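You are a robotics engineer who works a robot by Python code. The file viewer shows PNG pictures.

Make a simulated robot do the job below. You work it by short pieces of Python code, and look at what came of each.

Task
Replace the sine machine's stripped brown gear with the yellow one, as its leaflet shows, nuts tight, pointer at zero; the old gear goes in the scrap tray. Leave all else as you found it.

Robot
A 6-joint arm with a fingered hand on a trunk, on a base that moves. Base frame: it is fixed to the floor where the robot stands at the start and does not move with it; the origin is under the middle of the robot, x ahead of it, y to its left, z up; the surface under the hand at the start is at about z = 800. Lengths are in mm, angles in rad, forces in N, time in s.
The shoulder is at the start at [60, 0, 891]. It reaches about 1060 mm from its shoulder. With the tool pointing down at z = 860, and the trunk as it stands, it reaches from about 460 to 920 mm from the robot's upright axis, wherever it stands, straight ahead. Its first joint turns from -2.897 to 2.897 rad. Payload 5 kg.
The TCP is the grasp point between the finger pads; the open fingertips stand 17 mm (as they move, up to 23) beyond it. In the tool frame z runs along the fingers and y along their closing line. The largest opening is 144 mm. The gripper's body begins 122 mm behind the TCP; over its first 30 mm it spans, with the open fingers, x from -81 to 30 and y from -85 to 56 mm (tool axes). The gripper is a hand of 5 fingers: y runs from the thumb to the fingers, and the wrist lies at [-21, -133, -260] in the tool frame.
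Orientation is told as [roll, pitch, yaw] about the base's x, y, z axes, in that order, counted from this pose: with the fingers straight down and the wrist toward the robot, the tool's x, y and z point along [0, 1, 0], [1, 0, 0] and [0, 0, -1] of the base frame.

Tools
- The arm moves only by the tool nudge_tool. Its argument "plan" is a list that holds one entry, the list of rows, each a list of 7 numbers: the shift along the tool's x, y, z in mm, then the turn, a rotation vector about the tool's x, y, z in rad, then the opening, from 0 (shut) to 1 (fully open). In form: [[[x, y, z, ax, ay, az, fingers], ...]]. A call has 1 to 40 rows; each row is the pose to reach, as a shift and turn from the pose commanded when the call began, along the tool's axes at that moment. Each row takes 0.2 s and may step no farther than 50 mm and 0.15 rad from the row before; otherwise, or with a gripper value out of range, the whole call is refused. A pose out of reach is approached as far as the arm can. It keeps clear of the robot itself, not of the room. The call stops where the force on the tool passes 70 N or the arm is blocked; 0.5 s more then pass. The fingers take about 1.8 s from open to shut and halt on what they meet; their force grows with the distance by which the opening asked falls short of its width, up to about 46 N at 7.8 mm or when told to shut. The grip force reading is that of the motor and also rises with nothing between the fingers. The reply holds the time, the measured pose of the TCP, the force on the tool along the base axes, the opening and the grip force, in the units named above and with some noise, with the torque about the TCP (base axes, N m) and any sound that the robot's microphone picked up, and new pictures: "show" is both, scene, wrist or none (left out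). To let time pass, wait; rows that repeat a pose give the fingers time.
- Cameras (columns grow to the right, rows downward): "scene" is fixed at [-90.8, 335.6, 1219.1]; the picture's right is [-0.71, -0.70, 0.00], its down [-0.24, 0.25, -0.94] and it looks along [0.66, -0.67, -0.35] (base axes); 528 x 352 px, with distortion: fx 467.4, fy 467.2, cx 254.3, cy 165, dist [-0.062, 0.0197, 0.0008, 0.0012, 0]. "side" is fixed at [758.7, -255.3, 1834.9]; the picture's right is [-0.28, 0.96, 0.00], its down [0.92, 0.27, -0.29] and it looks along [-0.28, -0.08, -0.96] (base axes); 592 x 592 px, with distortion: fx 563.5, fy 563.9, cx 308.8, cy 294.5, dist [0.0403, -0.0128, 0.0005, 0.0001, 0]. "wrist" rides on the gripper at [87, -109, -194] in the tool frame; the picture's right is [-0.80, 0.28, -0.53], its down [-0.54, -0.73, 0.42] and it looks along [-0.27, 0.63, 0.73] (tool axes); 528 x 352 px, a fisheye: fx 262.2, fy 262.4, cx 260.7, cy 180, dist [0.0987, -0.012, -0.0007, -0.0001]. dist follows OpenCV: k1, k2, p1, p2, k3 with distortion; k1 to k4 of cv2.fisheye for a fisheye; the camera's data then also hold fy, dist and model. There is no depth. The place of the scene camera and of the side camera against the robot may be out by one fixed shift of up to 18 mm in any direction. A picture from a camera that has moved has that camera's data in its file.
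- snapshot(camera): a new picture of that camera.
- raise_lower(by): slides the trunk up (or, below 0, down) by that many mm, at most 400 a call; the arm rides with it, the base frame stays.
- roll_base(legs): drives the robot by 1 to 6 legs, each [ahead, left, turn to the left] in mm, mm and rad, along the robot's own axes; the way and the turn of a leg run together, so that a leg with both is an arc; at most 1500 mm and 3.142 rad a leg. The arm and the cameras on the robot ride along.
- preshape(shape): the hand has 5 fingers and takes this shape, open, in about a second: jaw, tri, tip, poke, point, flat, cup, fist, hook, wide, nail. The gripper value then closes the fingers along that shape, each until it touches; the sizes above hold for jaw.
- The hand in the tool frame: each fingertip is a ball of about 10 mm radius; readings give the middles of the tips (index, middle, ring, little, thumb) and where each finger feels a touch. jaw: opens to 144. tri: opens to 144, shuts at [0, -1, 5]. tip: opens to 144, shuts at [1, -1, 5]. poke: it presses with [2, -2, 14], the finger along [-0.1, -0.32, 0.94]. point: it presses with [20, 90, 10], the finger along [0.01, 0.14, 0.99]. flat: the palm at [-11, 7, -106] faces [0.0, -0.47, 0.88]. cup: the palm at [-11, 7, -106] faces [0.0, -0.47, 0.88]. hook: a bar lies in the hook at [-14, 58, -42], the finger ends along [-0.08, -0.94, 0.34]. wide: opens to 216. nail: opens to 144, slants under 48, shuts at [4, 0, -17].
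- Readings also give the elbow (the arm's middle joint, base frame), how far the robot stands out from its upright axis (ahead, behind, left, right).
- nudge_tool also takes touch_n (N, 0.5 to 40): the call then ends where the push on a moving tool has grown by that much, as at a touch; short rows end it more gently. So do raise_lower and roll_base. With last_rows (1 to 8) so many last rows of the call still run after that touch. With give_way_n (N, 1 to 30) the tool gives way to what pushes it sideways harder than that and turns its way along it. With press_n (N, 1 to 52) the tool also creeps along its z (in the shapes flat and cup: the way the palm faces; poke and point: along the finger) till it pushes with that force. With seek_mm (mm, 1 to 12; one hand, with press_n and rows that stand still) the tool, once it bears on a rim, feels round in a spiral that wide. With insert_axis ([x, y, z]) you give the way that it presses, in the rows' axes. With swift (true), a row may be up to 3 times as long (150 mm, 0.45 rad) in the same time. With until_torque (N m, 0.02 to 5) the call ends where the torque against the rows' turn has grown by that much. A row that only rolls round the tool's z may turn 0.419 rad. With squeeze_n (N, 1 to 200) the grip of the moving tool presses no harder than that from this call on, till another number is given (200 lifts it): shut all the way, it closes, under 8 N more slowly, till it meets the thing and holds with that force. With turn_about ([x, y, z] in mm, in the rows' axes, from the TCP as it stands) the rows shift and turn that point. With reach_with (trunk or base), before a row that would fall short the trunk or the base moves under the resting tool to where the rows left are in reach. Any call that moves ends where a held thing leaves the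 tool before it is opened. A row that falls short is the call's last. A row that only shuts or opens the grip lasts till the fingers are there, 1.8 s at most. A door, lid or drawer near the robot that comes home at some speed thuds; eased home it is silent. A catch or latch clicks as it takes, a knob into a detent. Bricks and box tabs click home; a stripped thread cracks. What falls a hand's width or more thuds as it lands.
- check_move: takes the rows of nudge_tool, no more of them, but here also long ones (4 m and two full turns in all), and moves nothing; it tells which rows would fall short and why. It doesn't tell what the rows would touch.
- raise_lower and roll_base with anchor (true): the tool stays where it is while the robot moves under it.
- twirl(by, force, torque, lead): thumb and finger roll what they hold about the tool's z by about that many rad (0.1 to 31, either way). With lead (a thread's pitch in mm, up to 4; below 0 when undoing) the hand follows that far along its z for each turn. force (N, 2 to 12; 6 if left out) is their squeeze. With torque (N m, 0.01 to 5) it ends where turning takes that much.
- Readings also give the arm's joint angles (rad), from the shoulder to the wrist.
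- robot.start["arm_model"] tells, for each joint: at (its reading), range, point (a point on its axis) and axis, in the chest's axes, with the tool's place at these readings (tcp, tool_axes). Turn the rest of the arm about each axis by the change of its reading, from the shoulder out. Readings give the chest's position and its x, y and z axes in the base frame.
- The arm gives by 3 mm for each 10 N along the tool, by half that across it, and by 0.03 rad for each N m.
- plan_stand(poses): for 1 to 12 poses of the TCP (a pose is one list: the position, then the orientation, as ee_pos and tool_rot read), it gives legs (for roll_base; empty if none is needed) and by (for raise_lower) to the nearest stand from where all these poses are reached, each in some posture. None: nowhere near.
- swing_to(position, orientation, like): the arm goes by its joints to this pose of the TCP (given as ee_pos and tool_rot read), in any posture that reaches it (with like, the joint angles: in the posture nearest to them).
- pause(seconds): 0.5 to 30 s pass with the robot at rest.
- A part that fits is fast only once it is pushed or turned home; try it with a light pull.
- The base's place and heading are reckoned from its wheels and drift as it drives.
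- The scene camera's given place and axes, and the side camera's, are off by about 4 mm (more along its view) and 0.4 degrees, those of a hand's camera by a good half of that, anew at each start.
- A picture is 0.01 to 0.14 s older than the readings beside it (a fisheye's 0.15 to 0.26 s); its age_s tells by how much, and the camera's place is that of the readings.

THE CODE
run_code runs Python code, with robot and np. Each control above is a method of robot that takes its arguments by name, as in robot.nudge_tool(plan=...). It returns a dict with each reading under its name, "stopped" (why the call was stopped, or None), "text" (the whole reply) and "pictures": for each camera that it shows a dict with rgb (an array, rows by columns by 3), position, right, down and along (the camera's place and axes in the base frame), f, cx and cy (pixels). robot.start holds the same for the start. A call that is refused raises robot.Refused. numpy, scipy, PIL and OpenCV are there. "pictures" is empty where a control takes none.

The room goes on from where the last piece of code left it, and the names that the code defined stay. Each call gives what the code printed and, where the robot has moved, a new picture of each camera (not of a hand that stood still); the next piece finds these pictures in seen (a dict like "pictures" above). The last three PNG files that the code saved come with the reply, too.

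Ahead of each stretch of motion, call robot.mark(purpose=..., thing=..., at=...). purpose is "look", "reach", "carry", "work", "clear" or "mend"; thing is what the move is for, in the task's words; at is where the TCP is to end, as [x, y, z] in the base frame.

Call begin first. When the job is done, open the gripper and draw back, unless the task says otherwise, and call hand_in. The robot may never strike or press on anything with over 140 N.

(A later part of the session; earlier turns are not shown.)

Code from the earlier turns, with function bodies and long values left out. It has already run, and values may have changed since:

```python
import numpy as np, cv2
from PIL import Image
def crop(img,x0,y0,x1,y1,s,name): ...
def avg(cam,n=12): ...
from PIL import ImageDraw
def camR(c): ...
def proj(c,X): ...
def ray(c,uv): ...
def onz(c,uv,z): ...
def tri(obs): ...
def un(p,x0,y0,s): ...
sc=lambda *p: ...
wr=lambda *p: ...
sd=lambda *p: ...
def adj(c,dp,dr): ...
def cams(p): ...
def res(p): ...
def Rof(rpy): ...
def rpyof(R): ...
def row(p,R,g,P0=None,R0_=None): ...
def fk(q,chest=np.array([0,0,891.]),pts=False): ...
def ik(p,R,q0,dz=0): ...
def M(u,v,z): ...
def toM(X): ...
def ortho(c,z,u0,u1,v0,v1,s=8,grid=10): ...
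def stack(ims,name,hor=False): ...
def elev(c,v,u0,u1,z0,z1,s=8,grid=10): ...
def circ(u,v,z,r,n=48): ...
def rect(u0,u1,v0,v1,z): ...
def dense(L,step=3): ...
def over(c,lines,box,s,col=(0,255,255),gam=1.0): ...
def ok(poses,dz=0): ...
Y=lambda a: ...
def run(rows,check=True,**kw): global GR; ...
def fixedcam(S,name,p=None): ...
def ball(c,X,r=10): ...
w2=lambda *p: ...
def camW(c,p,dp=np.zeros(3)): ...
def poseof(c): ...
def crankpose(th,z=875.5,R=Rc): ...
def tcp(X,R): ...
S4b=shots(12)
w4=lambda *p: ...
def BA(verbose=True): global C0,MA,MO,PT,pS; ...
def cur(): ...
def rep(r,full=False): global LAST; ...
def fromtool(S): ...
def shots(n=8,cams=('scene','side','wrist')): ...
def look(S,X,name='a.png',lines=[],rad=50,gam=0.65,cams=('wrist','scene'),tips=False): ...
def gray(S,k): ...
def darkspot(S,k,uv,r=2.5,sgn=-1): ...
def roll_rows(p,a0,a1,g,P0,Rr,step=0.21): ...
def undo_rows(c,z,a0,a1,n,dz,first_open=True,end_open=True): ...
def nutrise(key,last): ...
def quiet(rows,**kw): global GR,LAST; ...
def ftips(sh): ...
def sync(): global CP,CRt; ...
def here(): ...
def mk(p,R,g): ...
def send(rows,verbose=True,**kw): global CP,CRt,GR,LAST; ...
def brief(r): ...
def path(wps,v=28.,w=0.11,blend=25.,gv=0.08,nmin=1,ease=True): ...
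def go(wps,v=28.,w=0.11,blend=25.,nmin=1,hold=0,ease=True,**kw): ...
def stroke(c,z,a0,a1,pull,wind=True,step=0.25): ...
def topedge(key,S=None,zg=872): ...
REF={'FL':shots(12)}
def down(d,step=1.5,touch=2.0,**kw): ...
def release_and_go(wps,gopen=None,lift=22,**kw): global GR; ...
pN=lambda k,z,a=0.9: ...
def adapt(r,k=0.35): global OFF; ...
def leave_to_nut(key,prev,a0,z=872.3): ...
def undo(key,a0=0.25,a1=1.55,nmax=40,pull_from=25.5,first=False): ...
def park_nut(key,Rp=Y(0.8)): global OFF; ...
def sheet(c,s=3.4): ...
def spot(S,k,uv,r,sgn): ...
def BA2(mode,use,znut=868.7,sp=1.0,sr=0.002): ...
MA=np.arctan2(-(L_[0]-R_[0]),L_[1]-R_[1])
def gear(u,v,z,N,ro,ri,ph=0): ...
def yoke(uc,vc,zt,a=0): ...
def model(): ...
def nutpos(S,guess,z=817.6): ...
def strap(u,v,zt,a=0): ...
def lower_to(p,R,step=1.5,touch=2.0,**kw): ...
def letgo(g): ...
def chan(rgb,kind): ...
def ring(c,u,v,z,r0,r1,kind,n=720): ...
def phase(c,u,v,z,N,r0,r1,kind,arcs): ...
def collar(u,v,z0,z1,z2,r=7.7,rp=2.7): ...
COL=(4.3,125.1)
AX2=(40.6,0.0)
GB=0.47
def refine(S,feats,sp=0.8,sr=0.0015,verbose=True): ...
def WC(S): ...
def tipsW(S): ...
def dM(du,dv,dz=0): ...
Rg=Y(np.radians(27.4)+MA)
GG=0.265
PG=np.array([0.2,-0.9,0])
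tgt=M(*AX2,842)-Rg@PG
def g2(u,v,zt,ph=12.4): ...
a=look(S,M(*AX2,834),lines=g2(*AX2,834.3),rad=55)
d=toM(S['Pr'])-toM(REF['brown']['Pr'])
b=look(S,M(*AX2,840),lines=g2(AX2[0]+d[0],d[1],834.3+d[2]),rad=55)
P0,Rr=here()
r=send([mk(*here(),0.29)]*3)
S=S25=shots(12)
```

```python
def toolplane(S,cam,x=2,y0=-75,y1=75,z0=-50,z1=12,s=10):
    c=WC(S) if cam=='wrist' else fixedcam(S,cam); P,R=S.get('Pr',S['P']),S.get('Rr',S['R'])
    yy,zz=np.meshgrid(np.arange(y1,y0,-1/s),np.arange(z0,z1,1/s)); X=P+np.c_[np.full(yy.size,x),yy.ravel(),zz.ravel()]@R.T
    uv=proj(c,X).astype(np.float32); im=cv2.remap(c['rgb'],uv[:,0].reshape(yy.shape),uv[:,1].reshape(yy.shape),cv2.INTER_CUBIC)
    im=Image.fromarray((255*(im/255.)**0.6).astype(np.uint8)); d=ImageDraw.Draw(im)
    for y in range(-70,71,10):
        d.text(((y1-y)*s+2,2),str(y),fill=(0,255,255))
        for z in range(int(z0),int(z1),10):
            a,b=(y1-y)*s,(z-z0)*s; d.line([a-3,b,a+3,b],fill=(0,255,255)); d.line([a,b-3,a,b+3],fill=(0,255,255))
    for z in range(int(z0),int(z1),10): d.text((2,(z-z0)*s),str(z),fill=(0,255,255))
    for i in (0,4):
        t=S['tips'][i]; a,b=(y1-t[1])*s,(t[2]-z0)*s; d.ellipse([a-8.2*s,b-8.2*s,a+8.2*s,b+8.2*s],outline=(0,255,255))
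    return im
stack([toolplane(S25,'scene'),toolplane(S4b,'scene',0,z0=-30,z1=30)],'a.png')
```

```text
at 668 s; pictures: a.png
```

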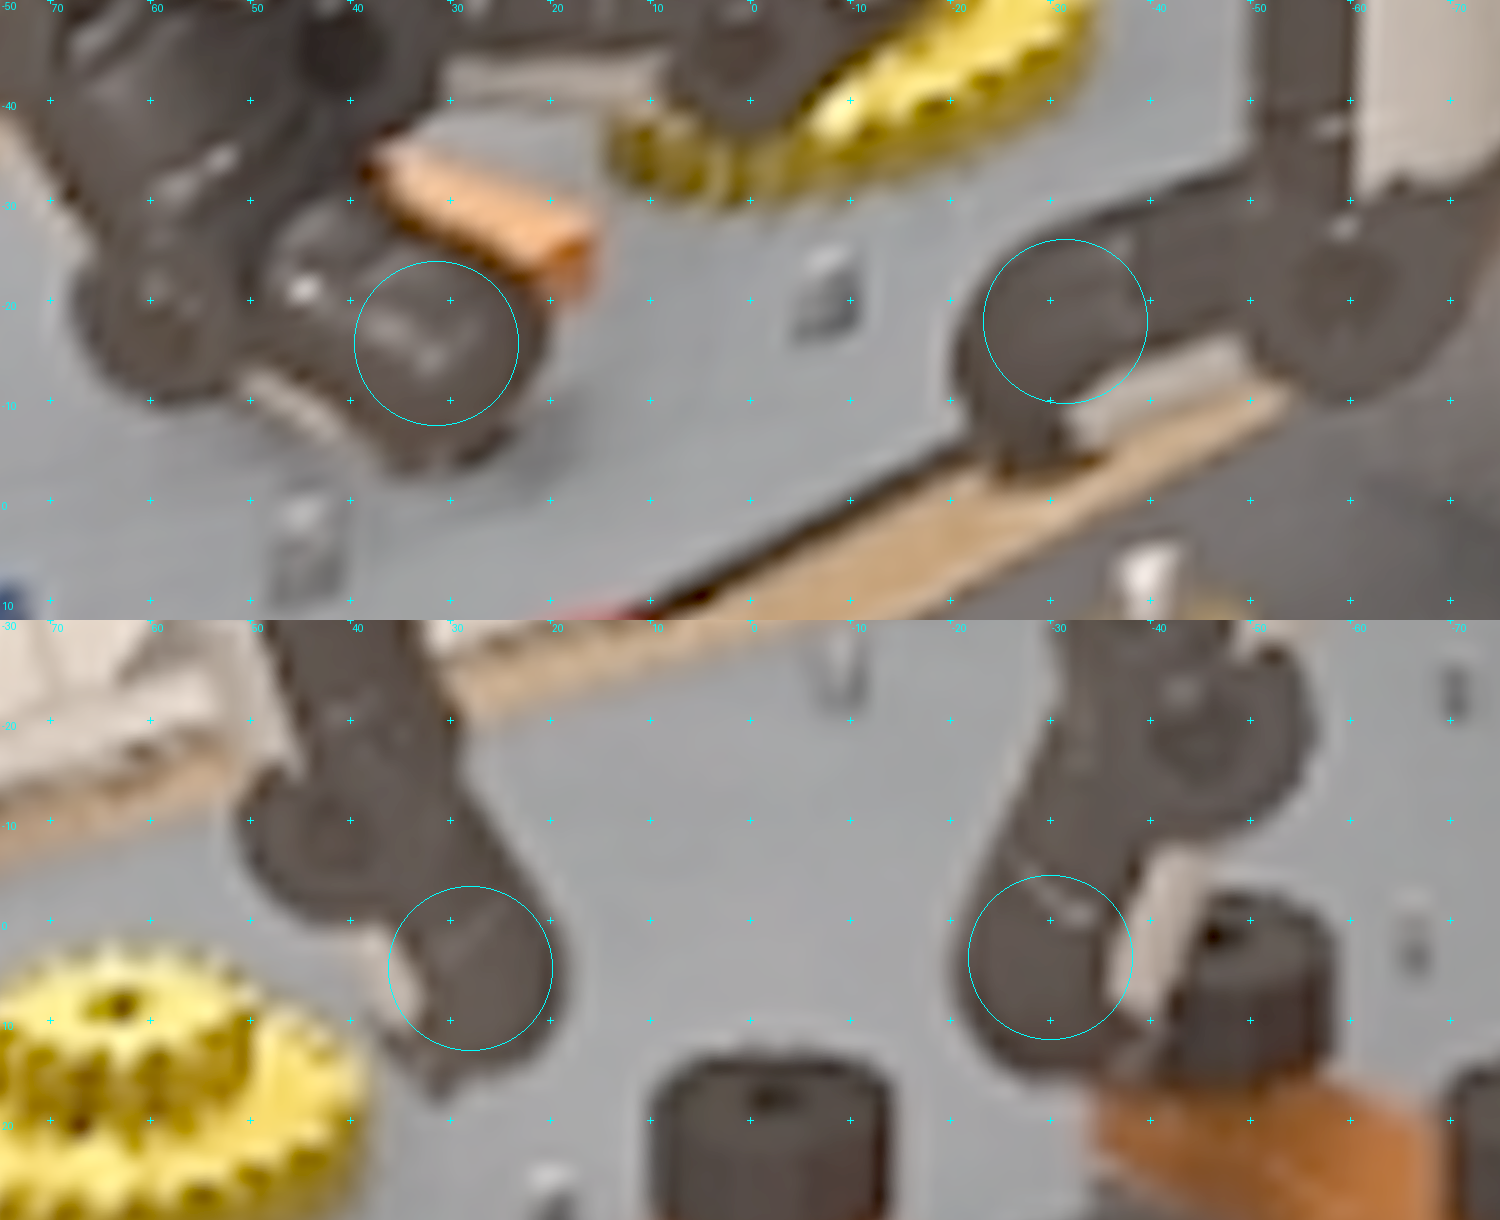

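```python
print(phase(WC(S25),*AX2,833.7,12,11.5,14,'R',[(0,360),(150,300)]))
PNL=np.array([2.4,0,0]); GN=0.29
tgt=M(*AX2,818)-Rg@PNL
robot.mark(purpose='reach',thing='brown gear',at=tgt.tolist())
OFF=np.array([-0.1,0.5,0.1])
r=go([(tgt+[0,0,25],Rg,GN,10),(tgt+[0,0,6],Rg,GN,7)],touch_n=4); assert not r['stopped']
r=lower_to(tgt+[0,0,-1.5],Rg,step=1.2,touch=2.0); print(r['fingertips'])
S=S26=shots(10); refine(S,['scrFL','scrNL'])
look(S,M(*AX2,830),lines=g2(*AX2,833.7),rad=65,tips=True)
```

```text
[(13.3, 8.9), (14.0, 12.7)]
t670.1 M[42.4, 1.6, 824.8] rpy[-0.001, 0.004, 0.431] off[0.4, 0.8, 0.9] F[-0.2, 0.2, -0.4] T[0.01, -0.02, 0.0] w41.3 g0.1   
t671.9 M[43.1, 1.3, 816.4] rpy[-0.001, 0.004, 0.431] off[0.1, 0.1, 0.0] F[0.7, 0.0, 1.0] T[0.03, 0.01, 0.02] w41.3 g0.1   
[[2.1, 31.4, -15.7], [-13.9, -6.0, -66.3], [-35.5, -10.0, -78.5], [-50.2, -11.6, -88.4], [1.9, -31.5, -17.9]]
refined [ 43.05   1.17 817.17] vs ee [-0.1  -0.12  0.77] {'scrFL': [0.1, -0.2], 'scrNL': [-0.0, 0.0]}
at 672 s; pictures: scene, wrist, side, a.png
```

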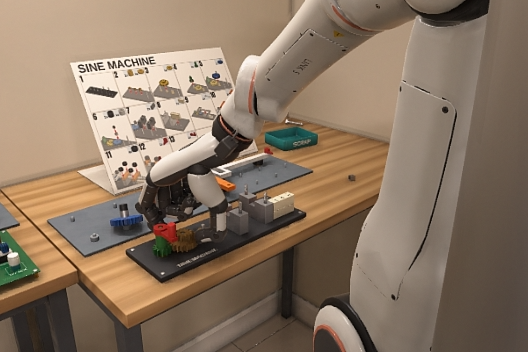

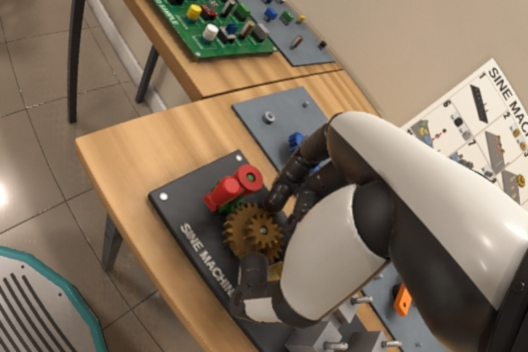

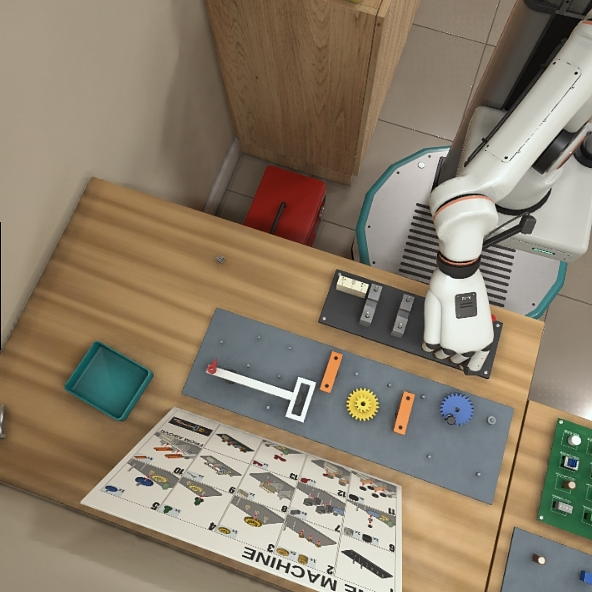

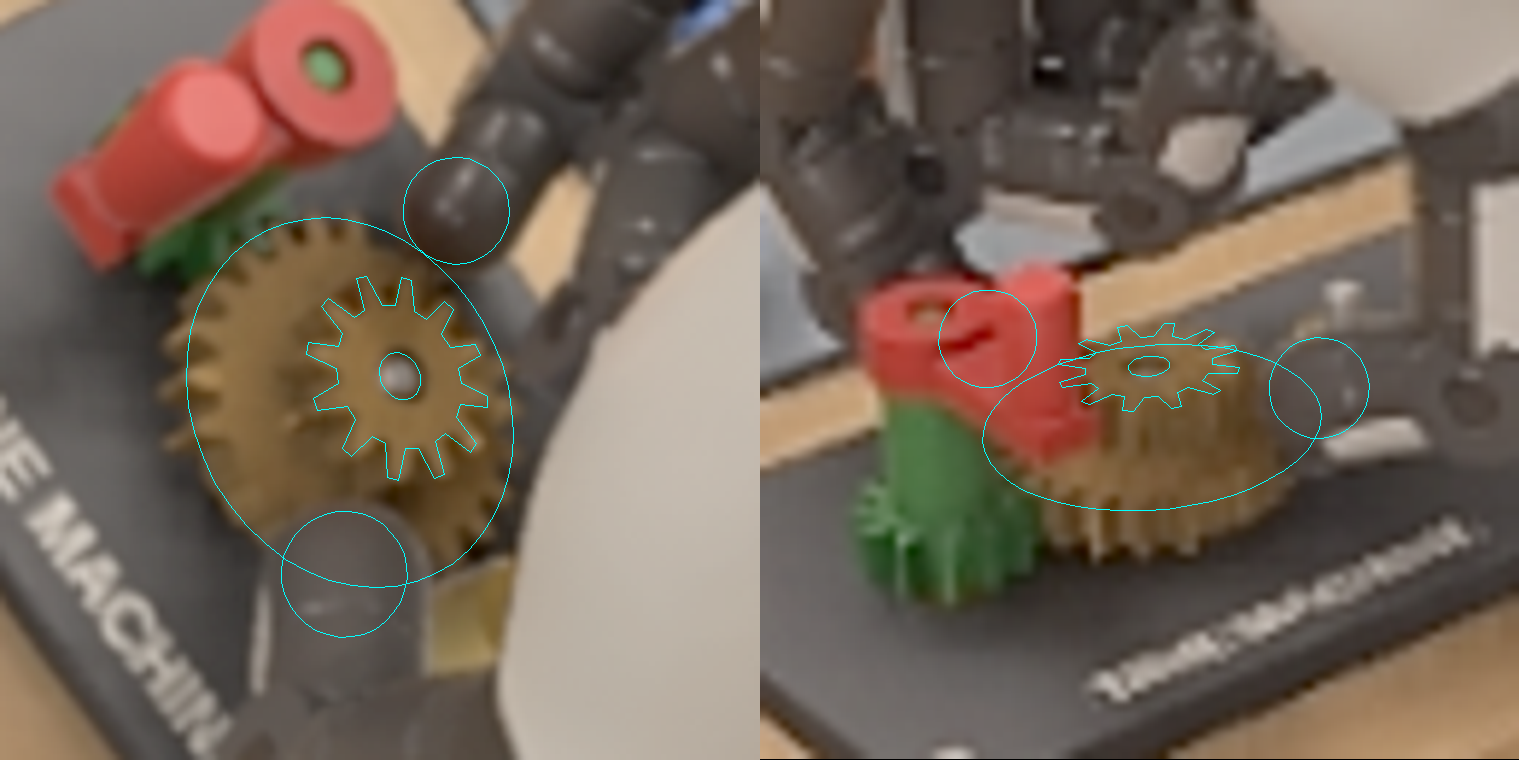

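```python
P0,Rr=here(); r=send([mk(P0,Rr,0)]*2,squeeze_n=5); print(r['fingertips'])
S=S27=shots(10); refine(S,['scrFL','scrNL'])
look(S,M(*AX2,830),lines=g2(*AX2,833.7),rad=55,tips=False)
```

```text
t673.2 M[43.2, 1.2, 816.5] rpy[-0.001, 0.003, 0.431] off[-0.0, 0.1, 0.1] F[-0.3, 0.3, -0.1] T[-0.01, -0.02, 0.03] w40.2 g4.6 [[0.7, 24.7, -7.5], [2.0, -24.4, -7.1]] {'mean force': [-0.51, -0.32, 0.37]} 
[[1.5, 30.4, -15.4], [-12.7, -6.6, -78.1], [-35.4, -8.3, -87.9], [-50.9, -8.8, -95.8], [2.1, -32.0, -17.2]]
refined [ 43.44   0.88 816.9 ] vs ee [ 0.29 -0.31  0.4 ] {'scrFL': [0.2, 0.2], 'scrNL': [-0.1, -0.2]}
at 673 s; pictures: scene, wrist, side, a.png
```

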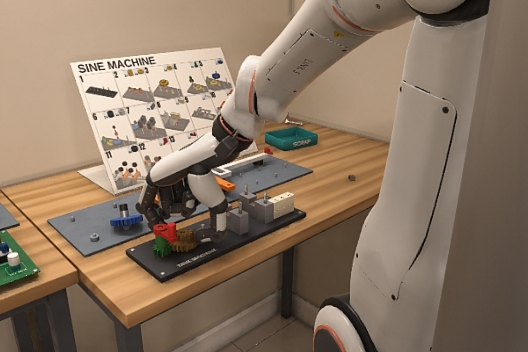

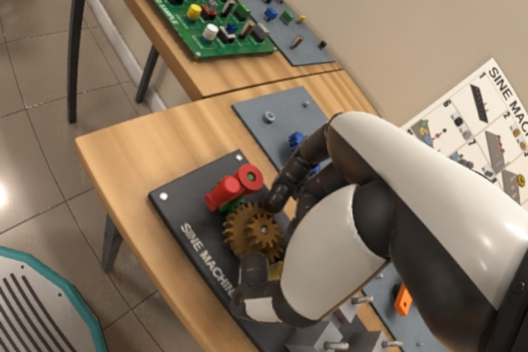

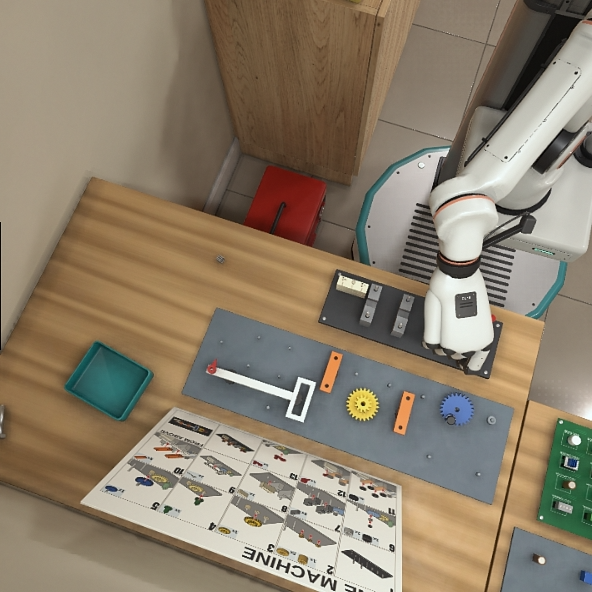

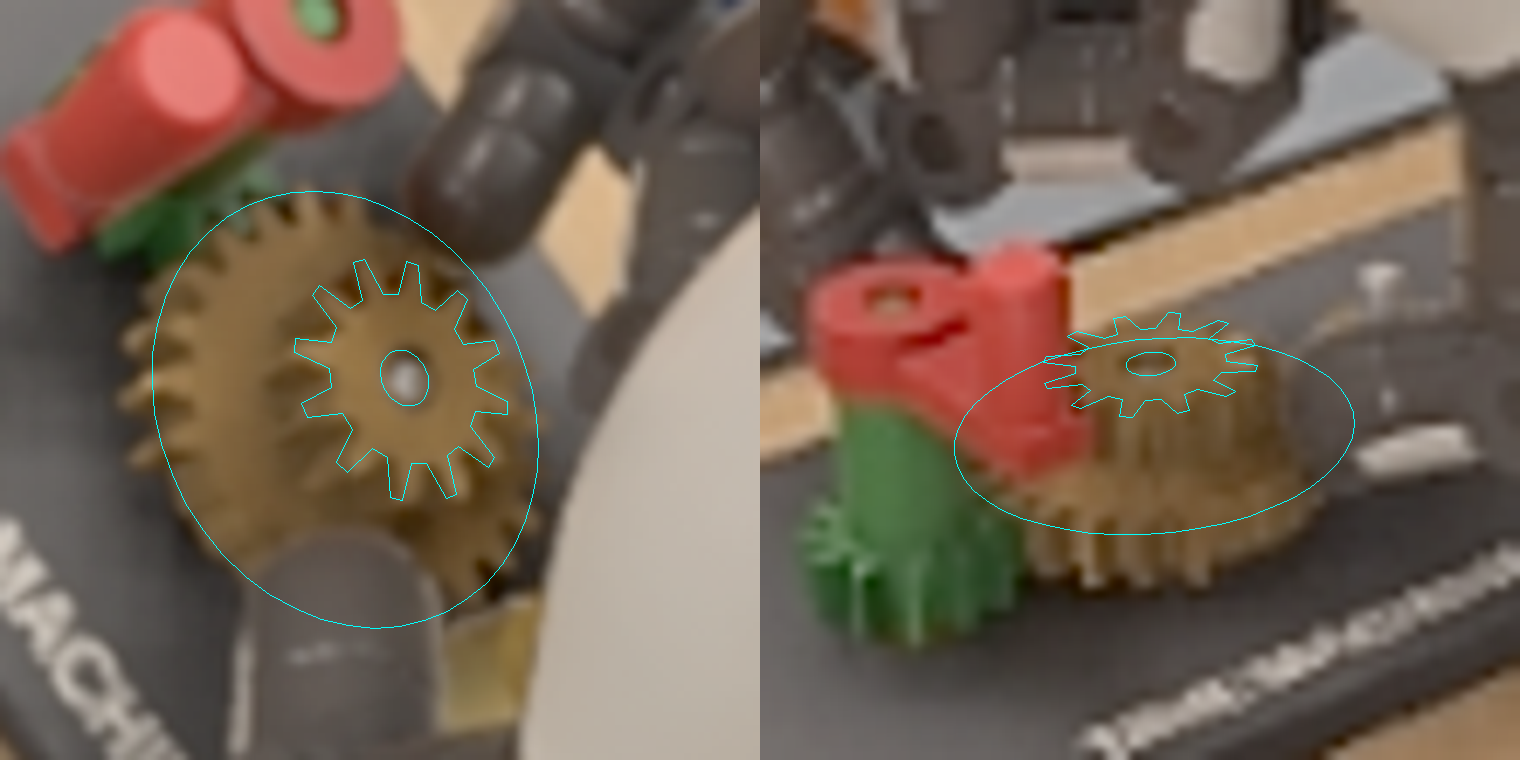

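```python
P0,Rr=here()
r=send([mk(P0+[0,0,2],Rr,0.29),mk(P0+[0,0,4.5],Rr,0.27),mk(P0+[0,0,4.5],Rr,0.245)]); print(r['fingertips'][0],r['fingertips'][4])
r=lower_to(P0+[0,0,-1],Rr,step=0.9,touch=2.0)
P0,Rr=here(); r=send([mk(P0,Rr,0)]*2,squeeze_n=6,press_n=2); print(r['fingertips'][0],r['fingertips'][4])
REF['brown']=S=shots(10); refine(S,['scrFL','scrNL'])
look(S,M(*AX2,830),lines=g2(*AX2,833.7),rad=55,tips=False)
```

```text
t674.6 M[42.8, 1.3, 820.1] rpy[-0.001, 0.003, 0.431] off[0.1, 0.4, -0.8] F[0.0, 0.1, -0.4] T[0.01, -0.01, 0.01] w36.9 g0.1   
[2.8, 29.2, -15.7] [2.1, -29.8, -17.6]
t676.0 M[44.0, 1.4, 819.7] rpy[-0.001, 0.003, 0.431] off[0.2, -0.9, 0.5] F[0.6, 0.2, 2.1] T[0.09, -0.04, 0.01] w35.8 g0.1 [[7.0, 22.4, -5.0], [-1.9, -19.4, -6.1]]  stopped in row 5: the force on the tool changed by as much as was asked; the commanded pos
t676.9 M[43.6, 1.0, 818.9] rpy[-0.001, 0.003, 0.431] off[-0.3, -0.3, -0.0] F[-0.5, -0.9, 0.5] T[0.01, 0.0, 0.0] w32.6 g5.3 [[8.7, 19.2, -6.1], [1.9, -17.1, -12.5]] {'mean force': [0.17, 0.11, 2.06]} 
[3.1, 26.3, -17.1] [2.0, -24.9, -19.4]
refined [ 43.36   1.37 819.32] vs ee [-0.19  0.36  0.42] {'scrFL': [0.3, 0.1], 'scrNL': [-0.1, -0.1]}
at 677 s; pictures: scene, wrist, side, a.png
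```

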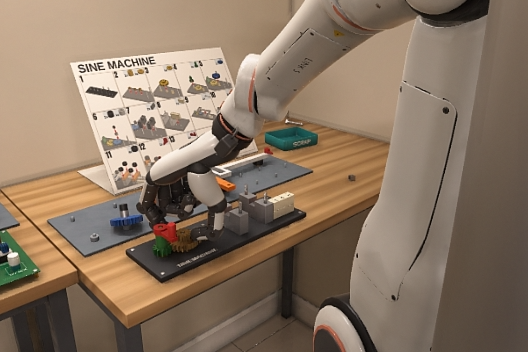

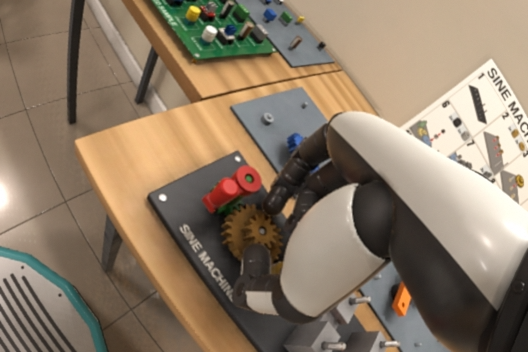

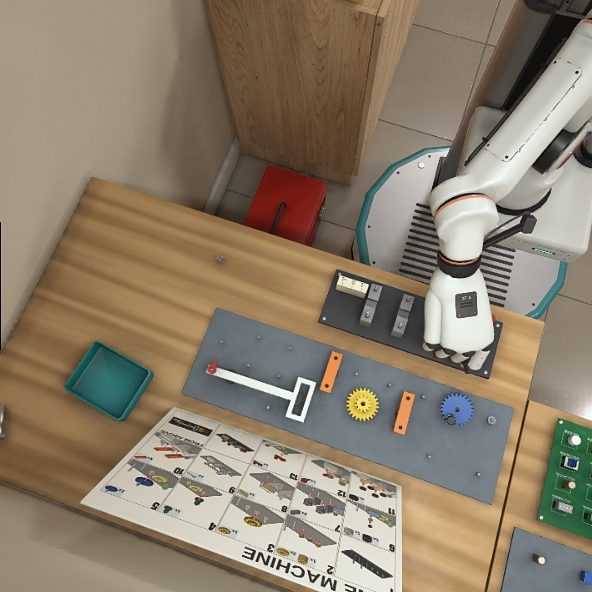

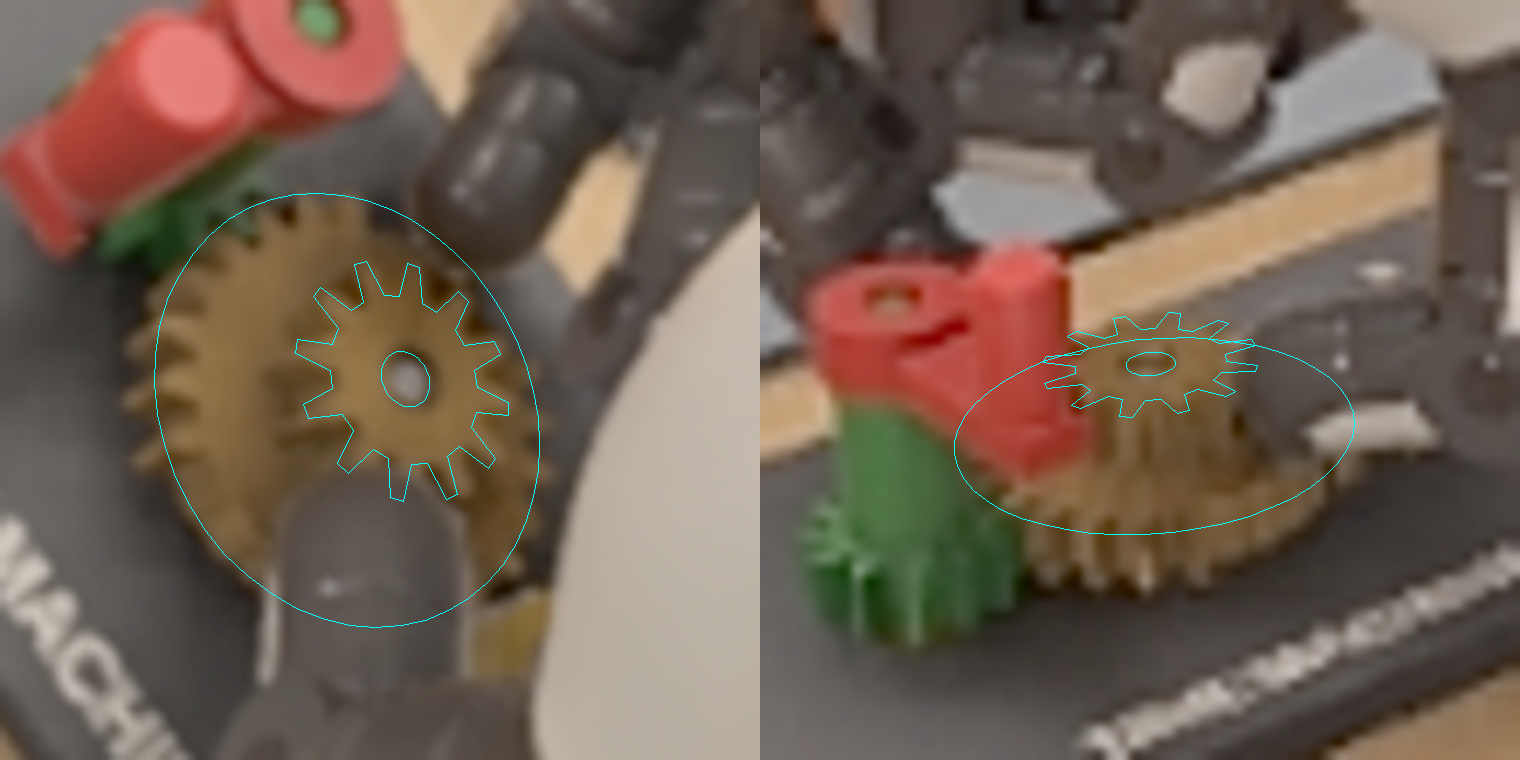

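```python
P0,Rr=here(); r=send([mk(P0+[0,0,0.4],Rr,0)]*3,squeeze_n=8); print(r['fingertips'][0],r['fingertips'][4])
REF['brown']=S=shots(10); refine(S,['scrFL','scrNL'])
a=look(S,M(*AX2,834),lines=g2(*AX2,833.7),rad=55)
robot.mark(purpose='carry',thing='brown gear',at=[705,-620,820])
r=go([(P0+[0,0,12],Rr,0,2.5)],touch_n=5,hold=1); print(r['fingertips'][0],r['fingertips'][4])
S=S24=shots(12); refine(S,['scrFL','scrNL']); d=toM(S['Pr'])-toM(REF['brown']['Pr'])
b=look(S,M(*AX2,840),lines=g2(AX2[0]+d[0],d[1],833.7+d[2]),rad=55)
stack([a,b],'a.png').resize((1400,1400)).save('a.png')
```

```text
t678.0 M[43.2, 1.2, 819.7] rpy[-0.001, 0.003, 0.431] off[-0.1, 0.1, 0.4] F[-1.6, 0.2, 1.0] T[0.01, -0.01, 0.0] w25.7 g3.6 [[1.5, 15.3, -14.8], [2.0, -15.0, -15.9]] {'mean force': [-1.52, -0.43, 0.64]} 
[2.7, 22.8, -16.1] [3.6, -24.3, -17.7]
refined [ 42.89   0.92 819.99] vs ee [-0.26 -0.28  0.29] {'scrFL': [0.1, 0.1], 'scrNL': [-0.1, -0.1]}
t679.8 M[43.0, 0.4, 832.6] rpy[-0.001, 0.003, 0.431] off[-0.9, 0.3, 1.7] F[-0.4, -0.7, 0.0] T[0.04, 0.03, 0.04] w23.8 g3.5 [[3.0, 14.3, -6.7], [1.0, -15.3, -7.5]]  
[2.7, 22.3, -16.0] [3.0, -21.7, -18.4]
refined [ 43.16   0.52 831.87] vs ee [ 0.17  0.13 -0.73] {'scrFL': [-0.2, 0.1], 'scrNL': [0.1, -0.1]}
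at 680 s; pictures: scene, wrist, side, a.png
```

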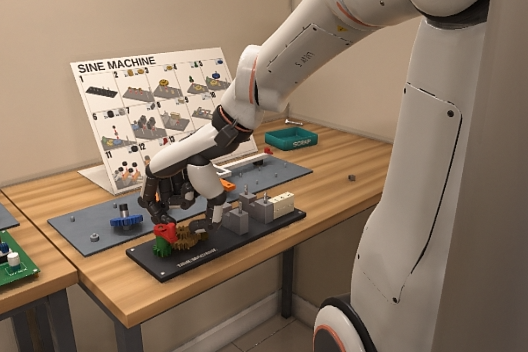

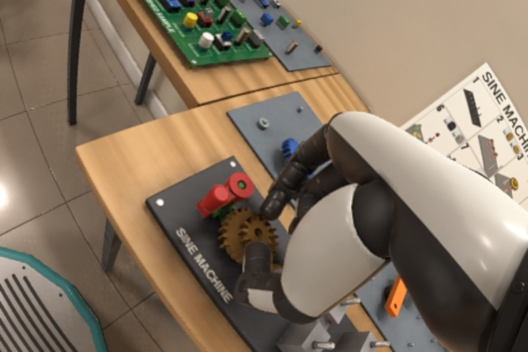

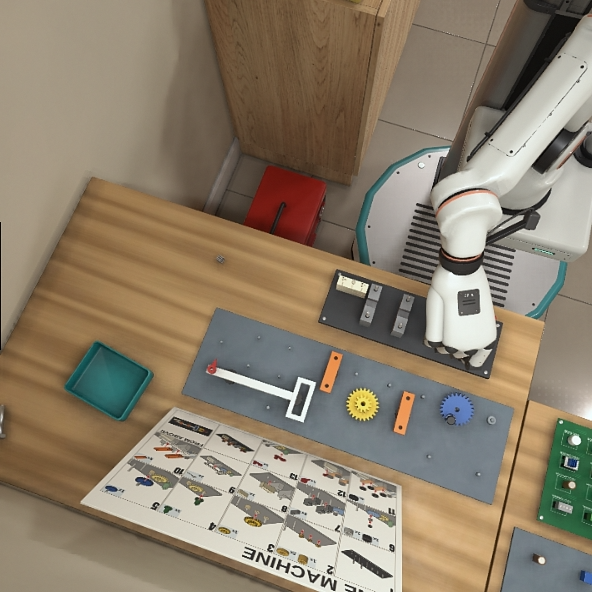

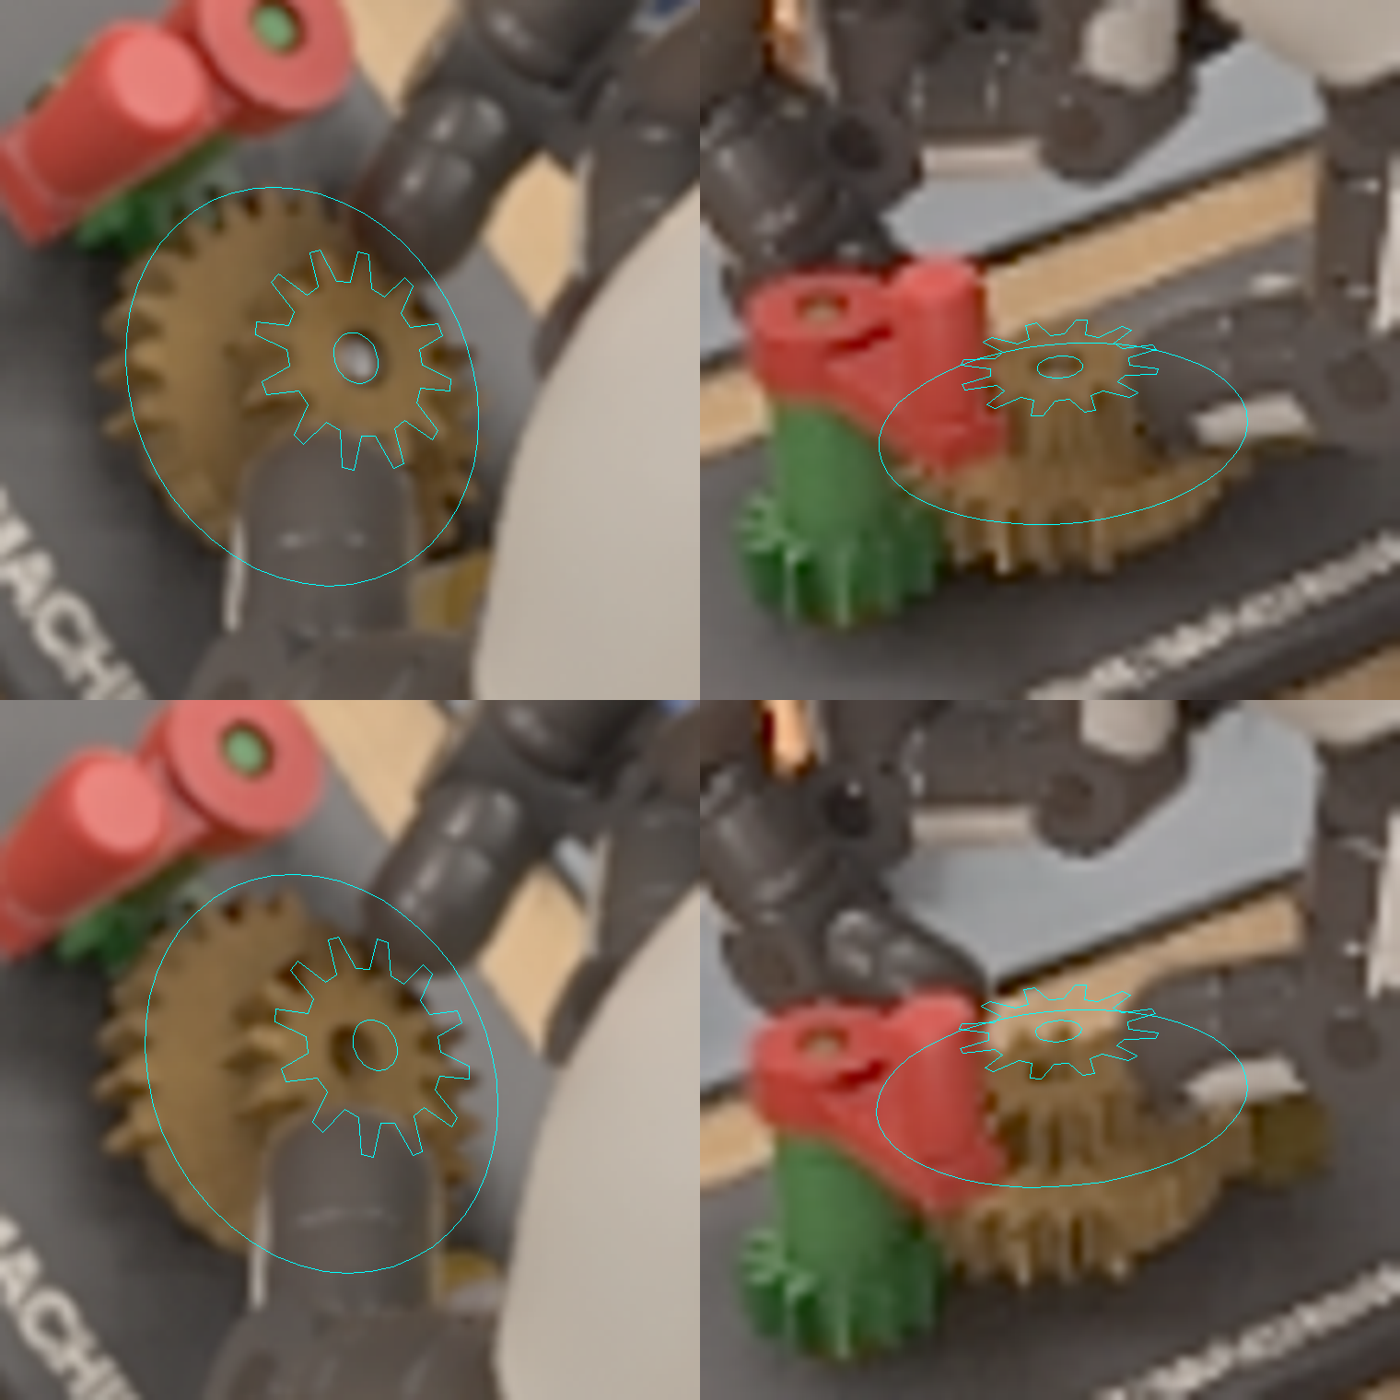

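```python
P0,Rr=here()
r=go([(P0+[0,0,9],Rr,0,2.5)],touch_n=5,hold=1); print(r['fingertips'][0],r['fingertips'][4])
S=S28=shots(12); refine(S,['scrFL','scrNL'])
def shift(Sa,Sb,box):
    g=lambda S:chan(S['wrist']['rgb'],'gray')[box[1]:box[3],box[0]:box[2]]
    a,b=g(Sa),g(Sb); W=np.eye(2,3,dtype=np.float32)
    cc,W=cv2.findTransformECC(a,b,W,cv2.MOTION_TRANSLATION,(3,100,1e-5),None,1); return W[:,2],cc
print(shift(S24,S28,(228,215,268,245)))
a=over(S24['wrist'],[],(205,185,305,285),7,gam=0.7); b=over(S28['wrist'],[],(205,185,305,285),7,gam=0.7)
c=look(S,M(*AX2,845),lines=g2(*AX2,850),rad=55,cams=('scene',))
stack([stack([a,b],'a.png',True),c],'a.png')
```

```text
t681.2 M[42.2, 2.2, 835.1] rpy[-0.001, 0.003, 0.431] off[0.7, 1.1, -1.3] F[-0.6, 0.1, -0.1] T[-0.02, -0.02, -0.02] w17.1 g5.3   stopped in row 5: the held thing left the tool; the commanded pose is now the measured one
[4.9, 16.8, -17.1] [3.6, -17.1, -19.1]
refined [ 43.02   1.86 835.21] vs ee [ 0.81 -0.29  0.11] {'scrFL': [0.2, 0.2], 'scrNL': [-0.1, -0.1]}
(array([-5.42,  4.55], dtype=float32), 0.6195198287818421)
at 682 s; pictures: scene, wrist, side, a.png
```

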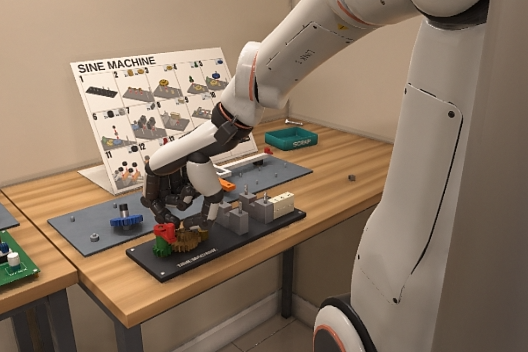

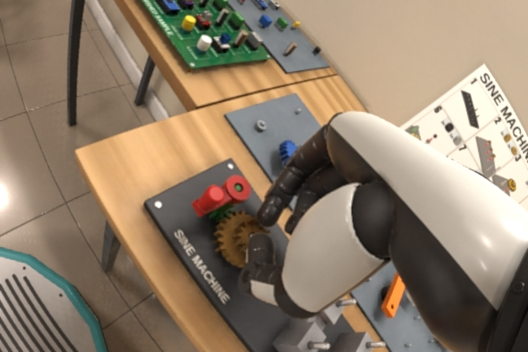

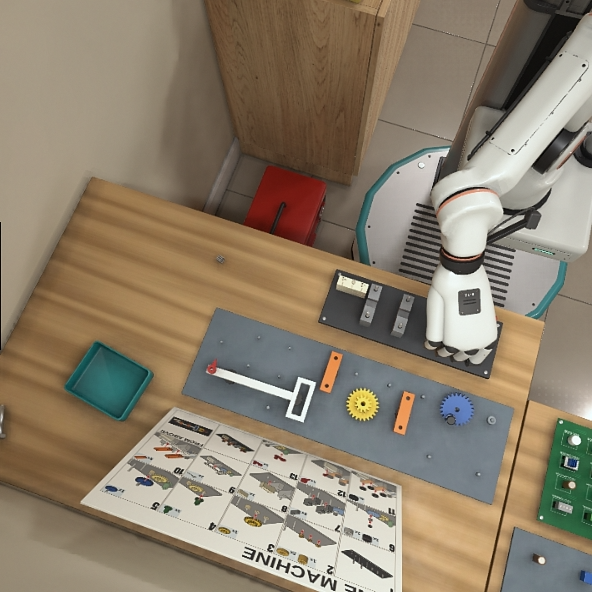

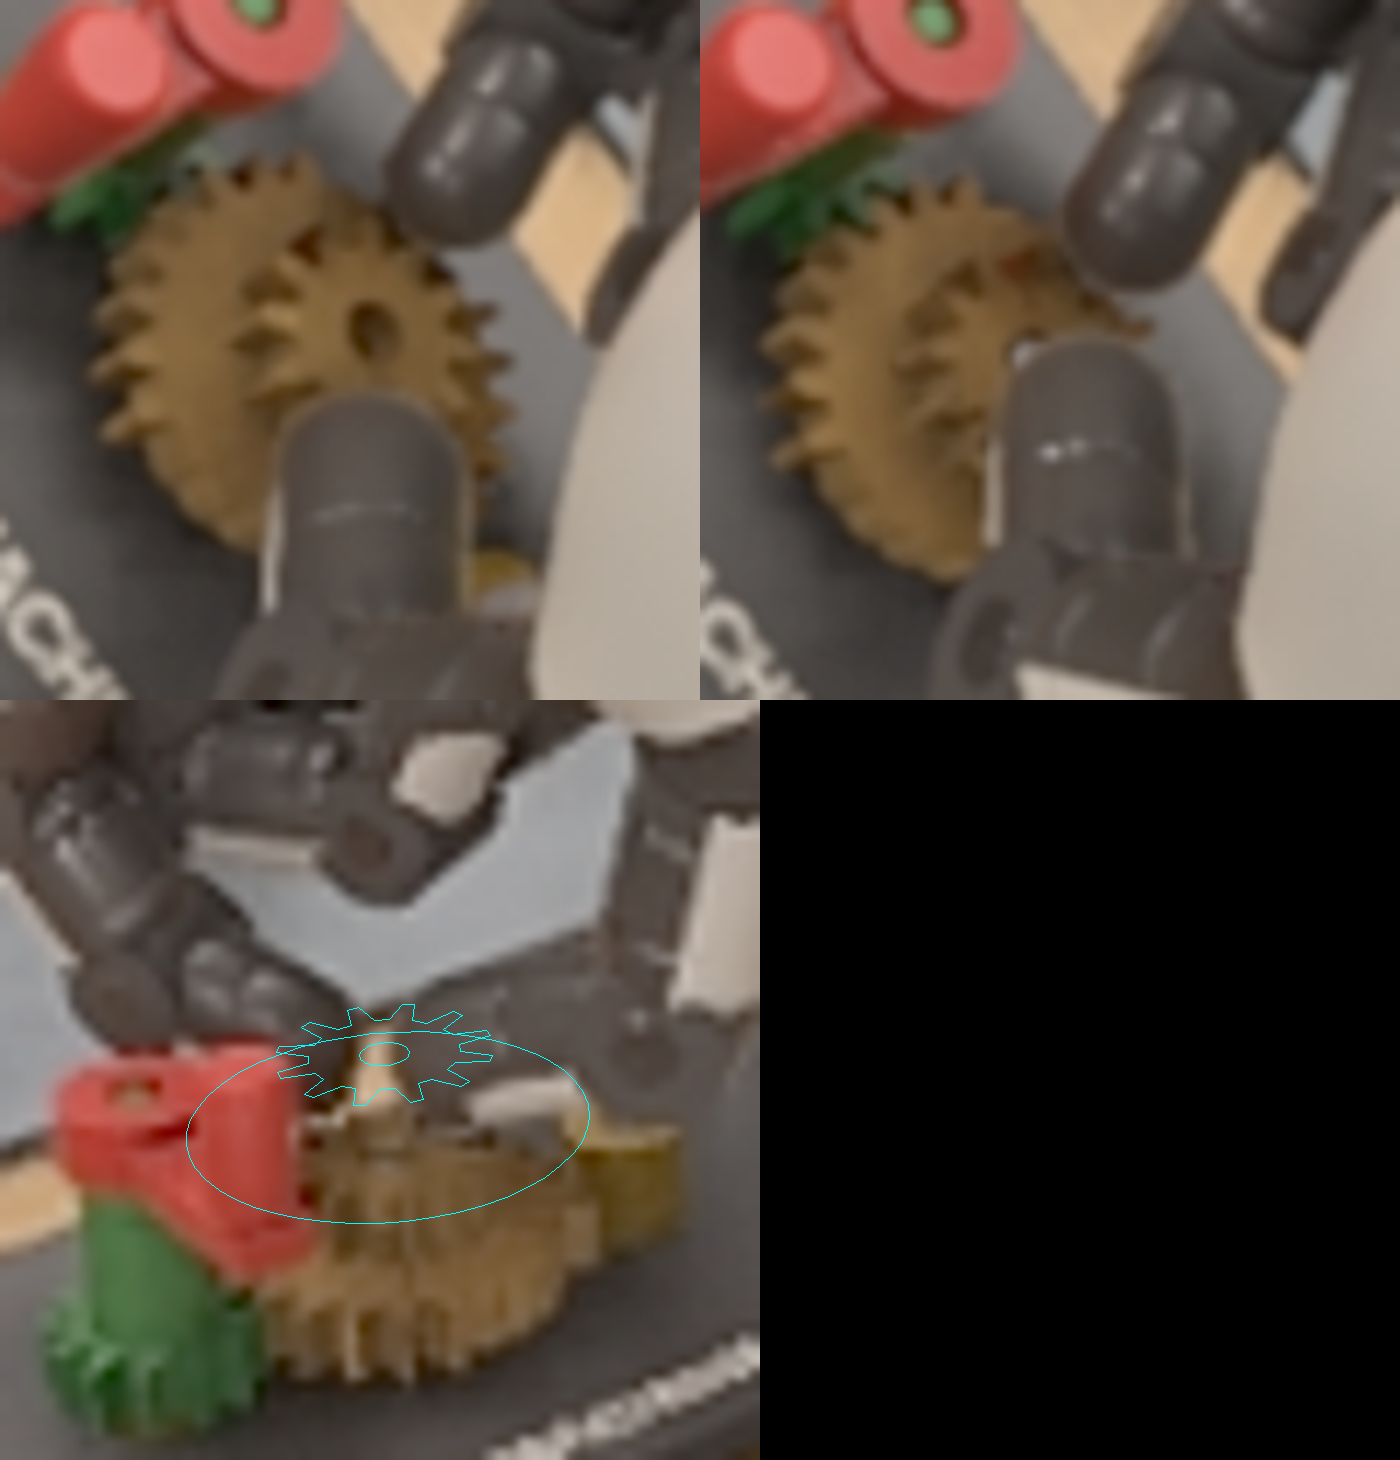

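```python
robot.mark(purpose='mend',thing='brown gear',at=M(42.5,1,856).tolist())
GR=0.12
r=go([(M(42.7,1,845),Rg,0.25,5),(M(42.7,1,856),Rg,0.385,5)],hold=2); print(r['fingertips'][0],r['fingertips'][4])
S=S29=shots(12); refine(S,['scrFL','scrNL'])
print(phase(WC(S),*AX2,833.7,12,11.5,14,'R',[(0,360),(150,300)]))
stack([toolplane(S,'scene',z0=-40,z1=30),ortho(WC(S),823.5,-10,90,-40,40,8)],'a.png')
```

```text
t683.9 M[42.9, 1.6, 856.0] rpy[-0.001, 0.003, 0.431] off[0.5, 0.2, 0.1] F[0.4, -0.2, -0.5] T[-0.01, -0.04, 0.0] w54.7 g0.1  {'mean force': [0.18, 0.18, 0.27]} 
[1.2, 37.7, -10.6] [-1.2, -39.5, -10.2]
refined [ 43.2    1.33 855.49] vs ee [ 0.27 -0.26 -0.51] {'scrFL': [0.2, 0.2], 'scrNL': [-0.1, -0.1]}
[(19.3, 11.9), (20.3, 18.2)]
at 684 s; pictures: scene, wrist, side, a.png
```

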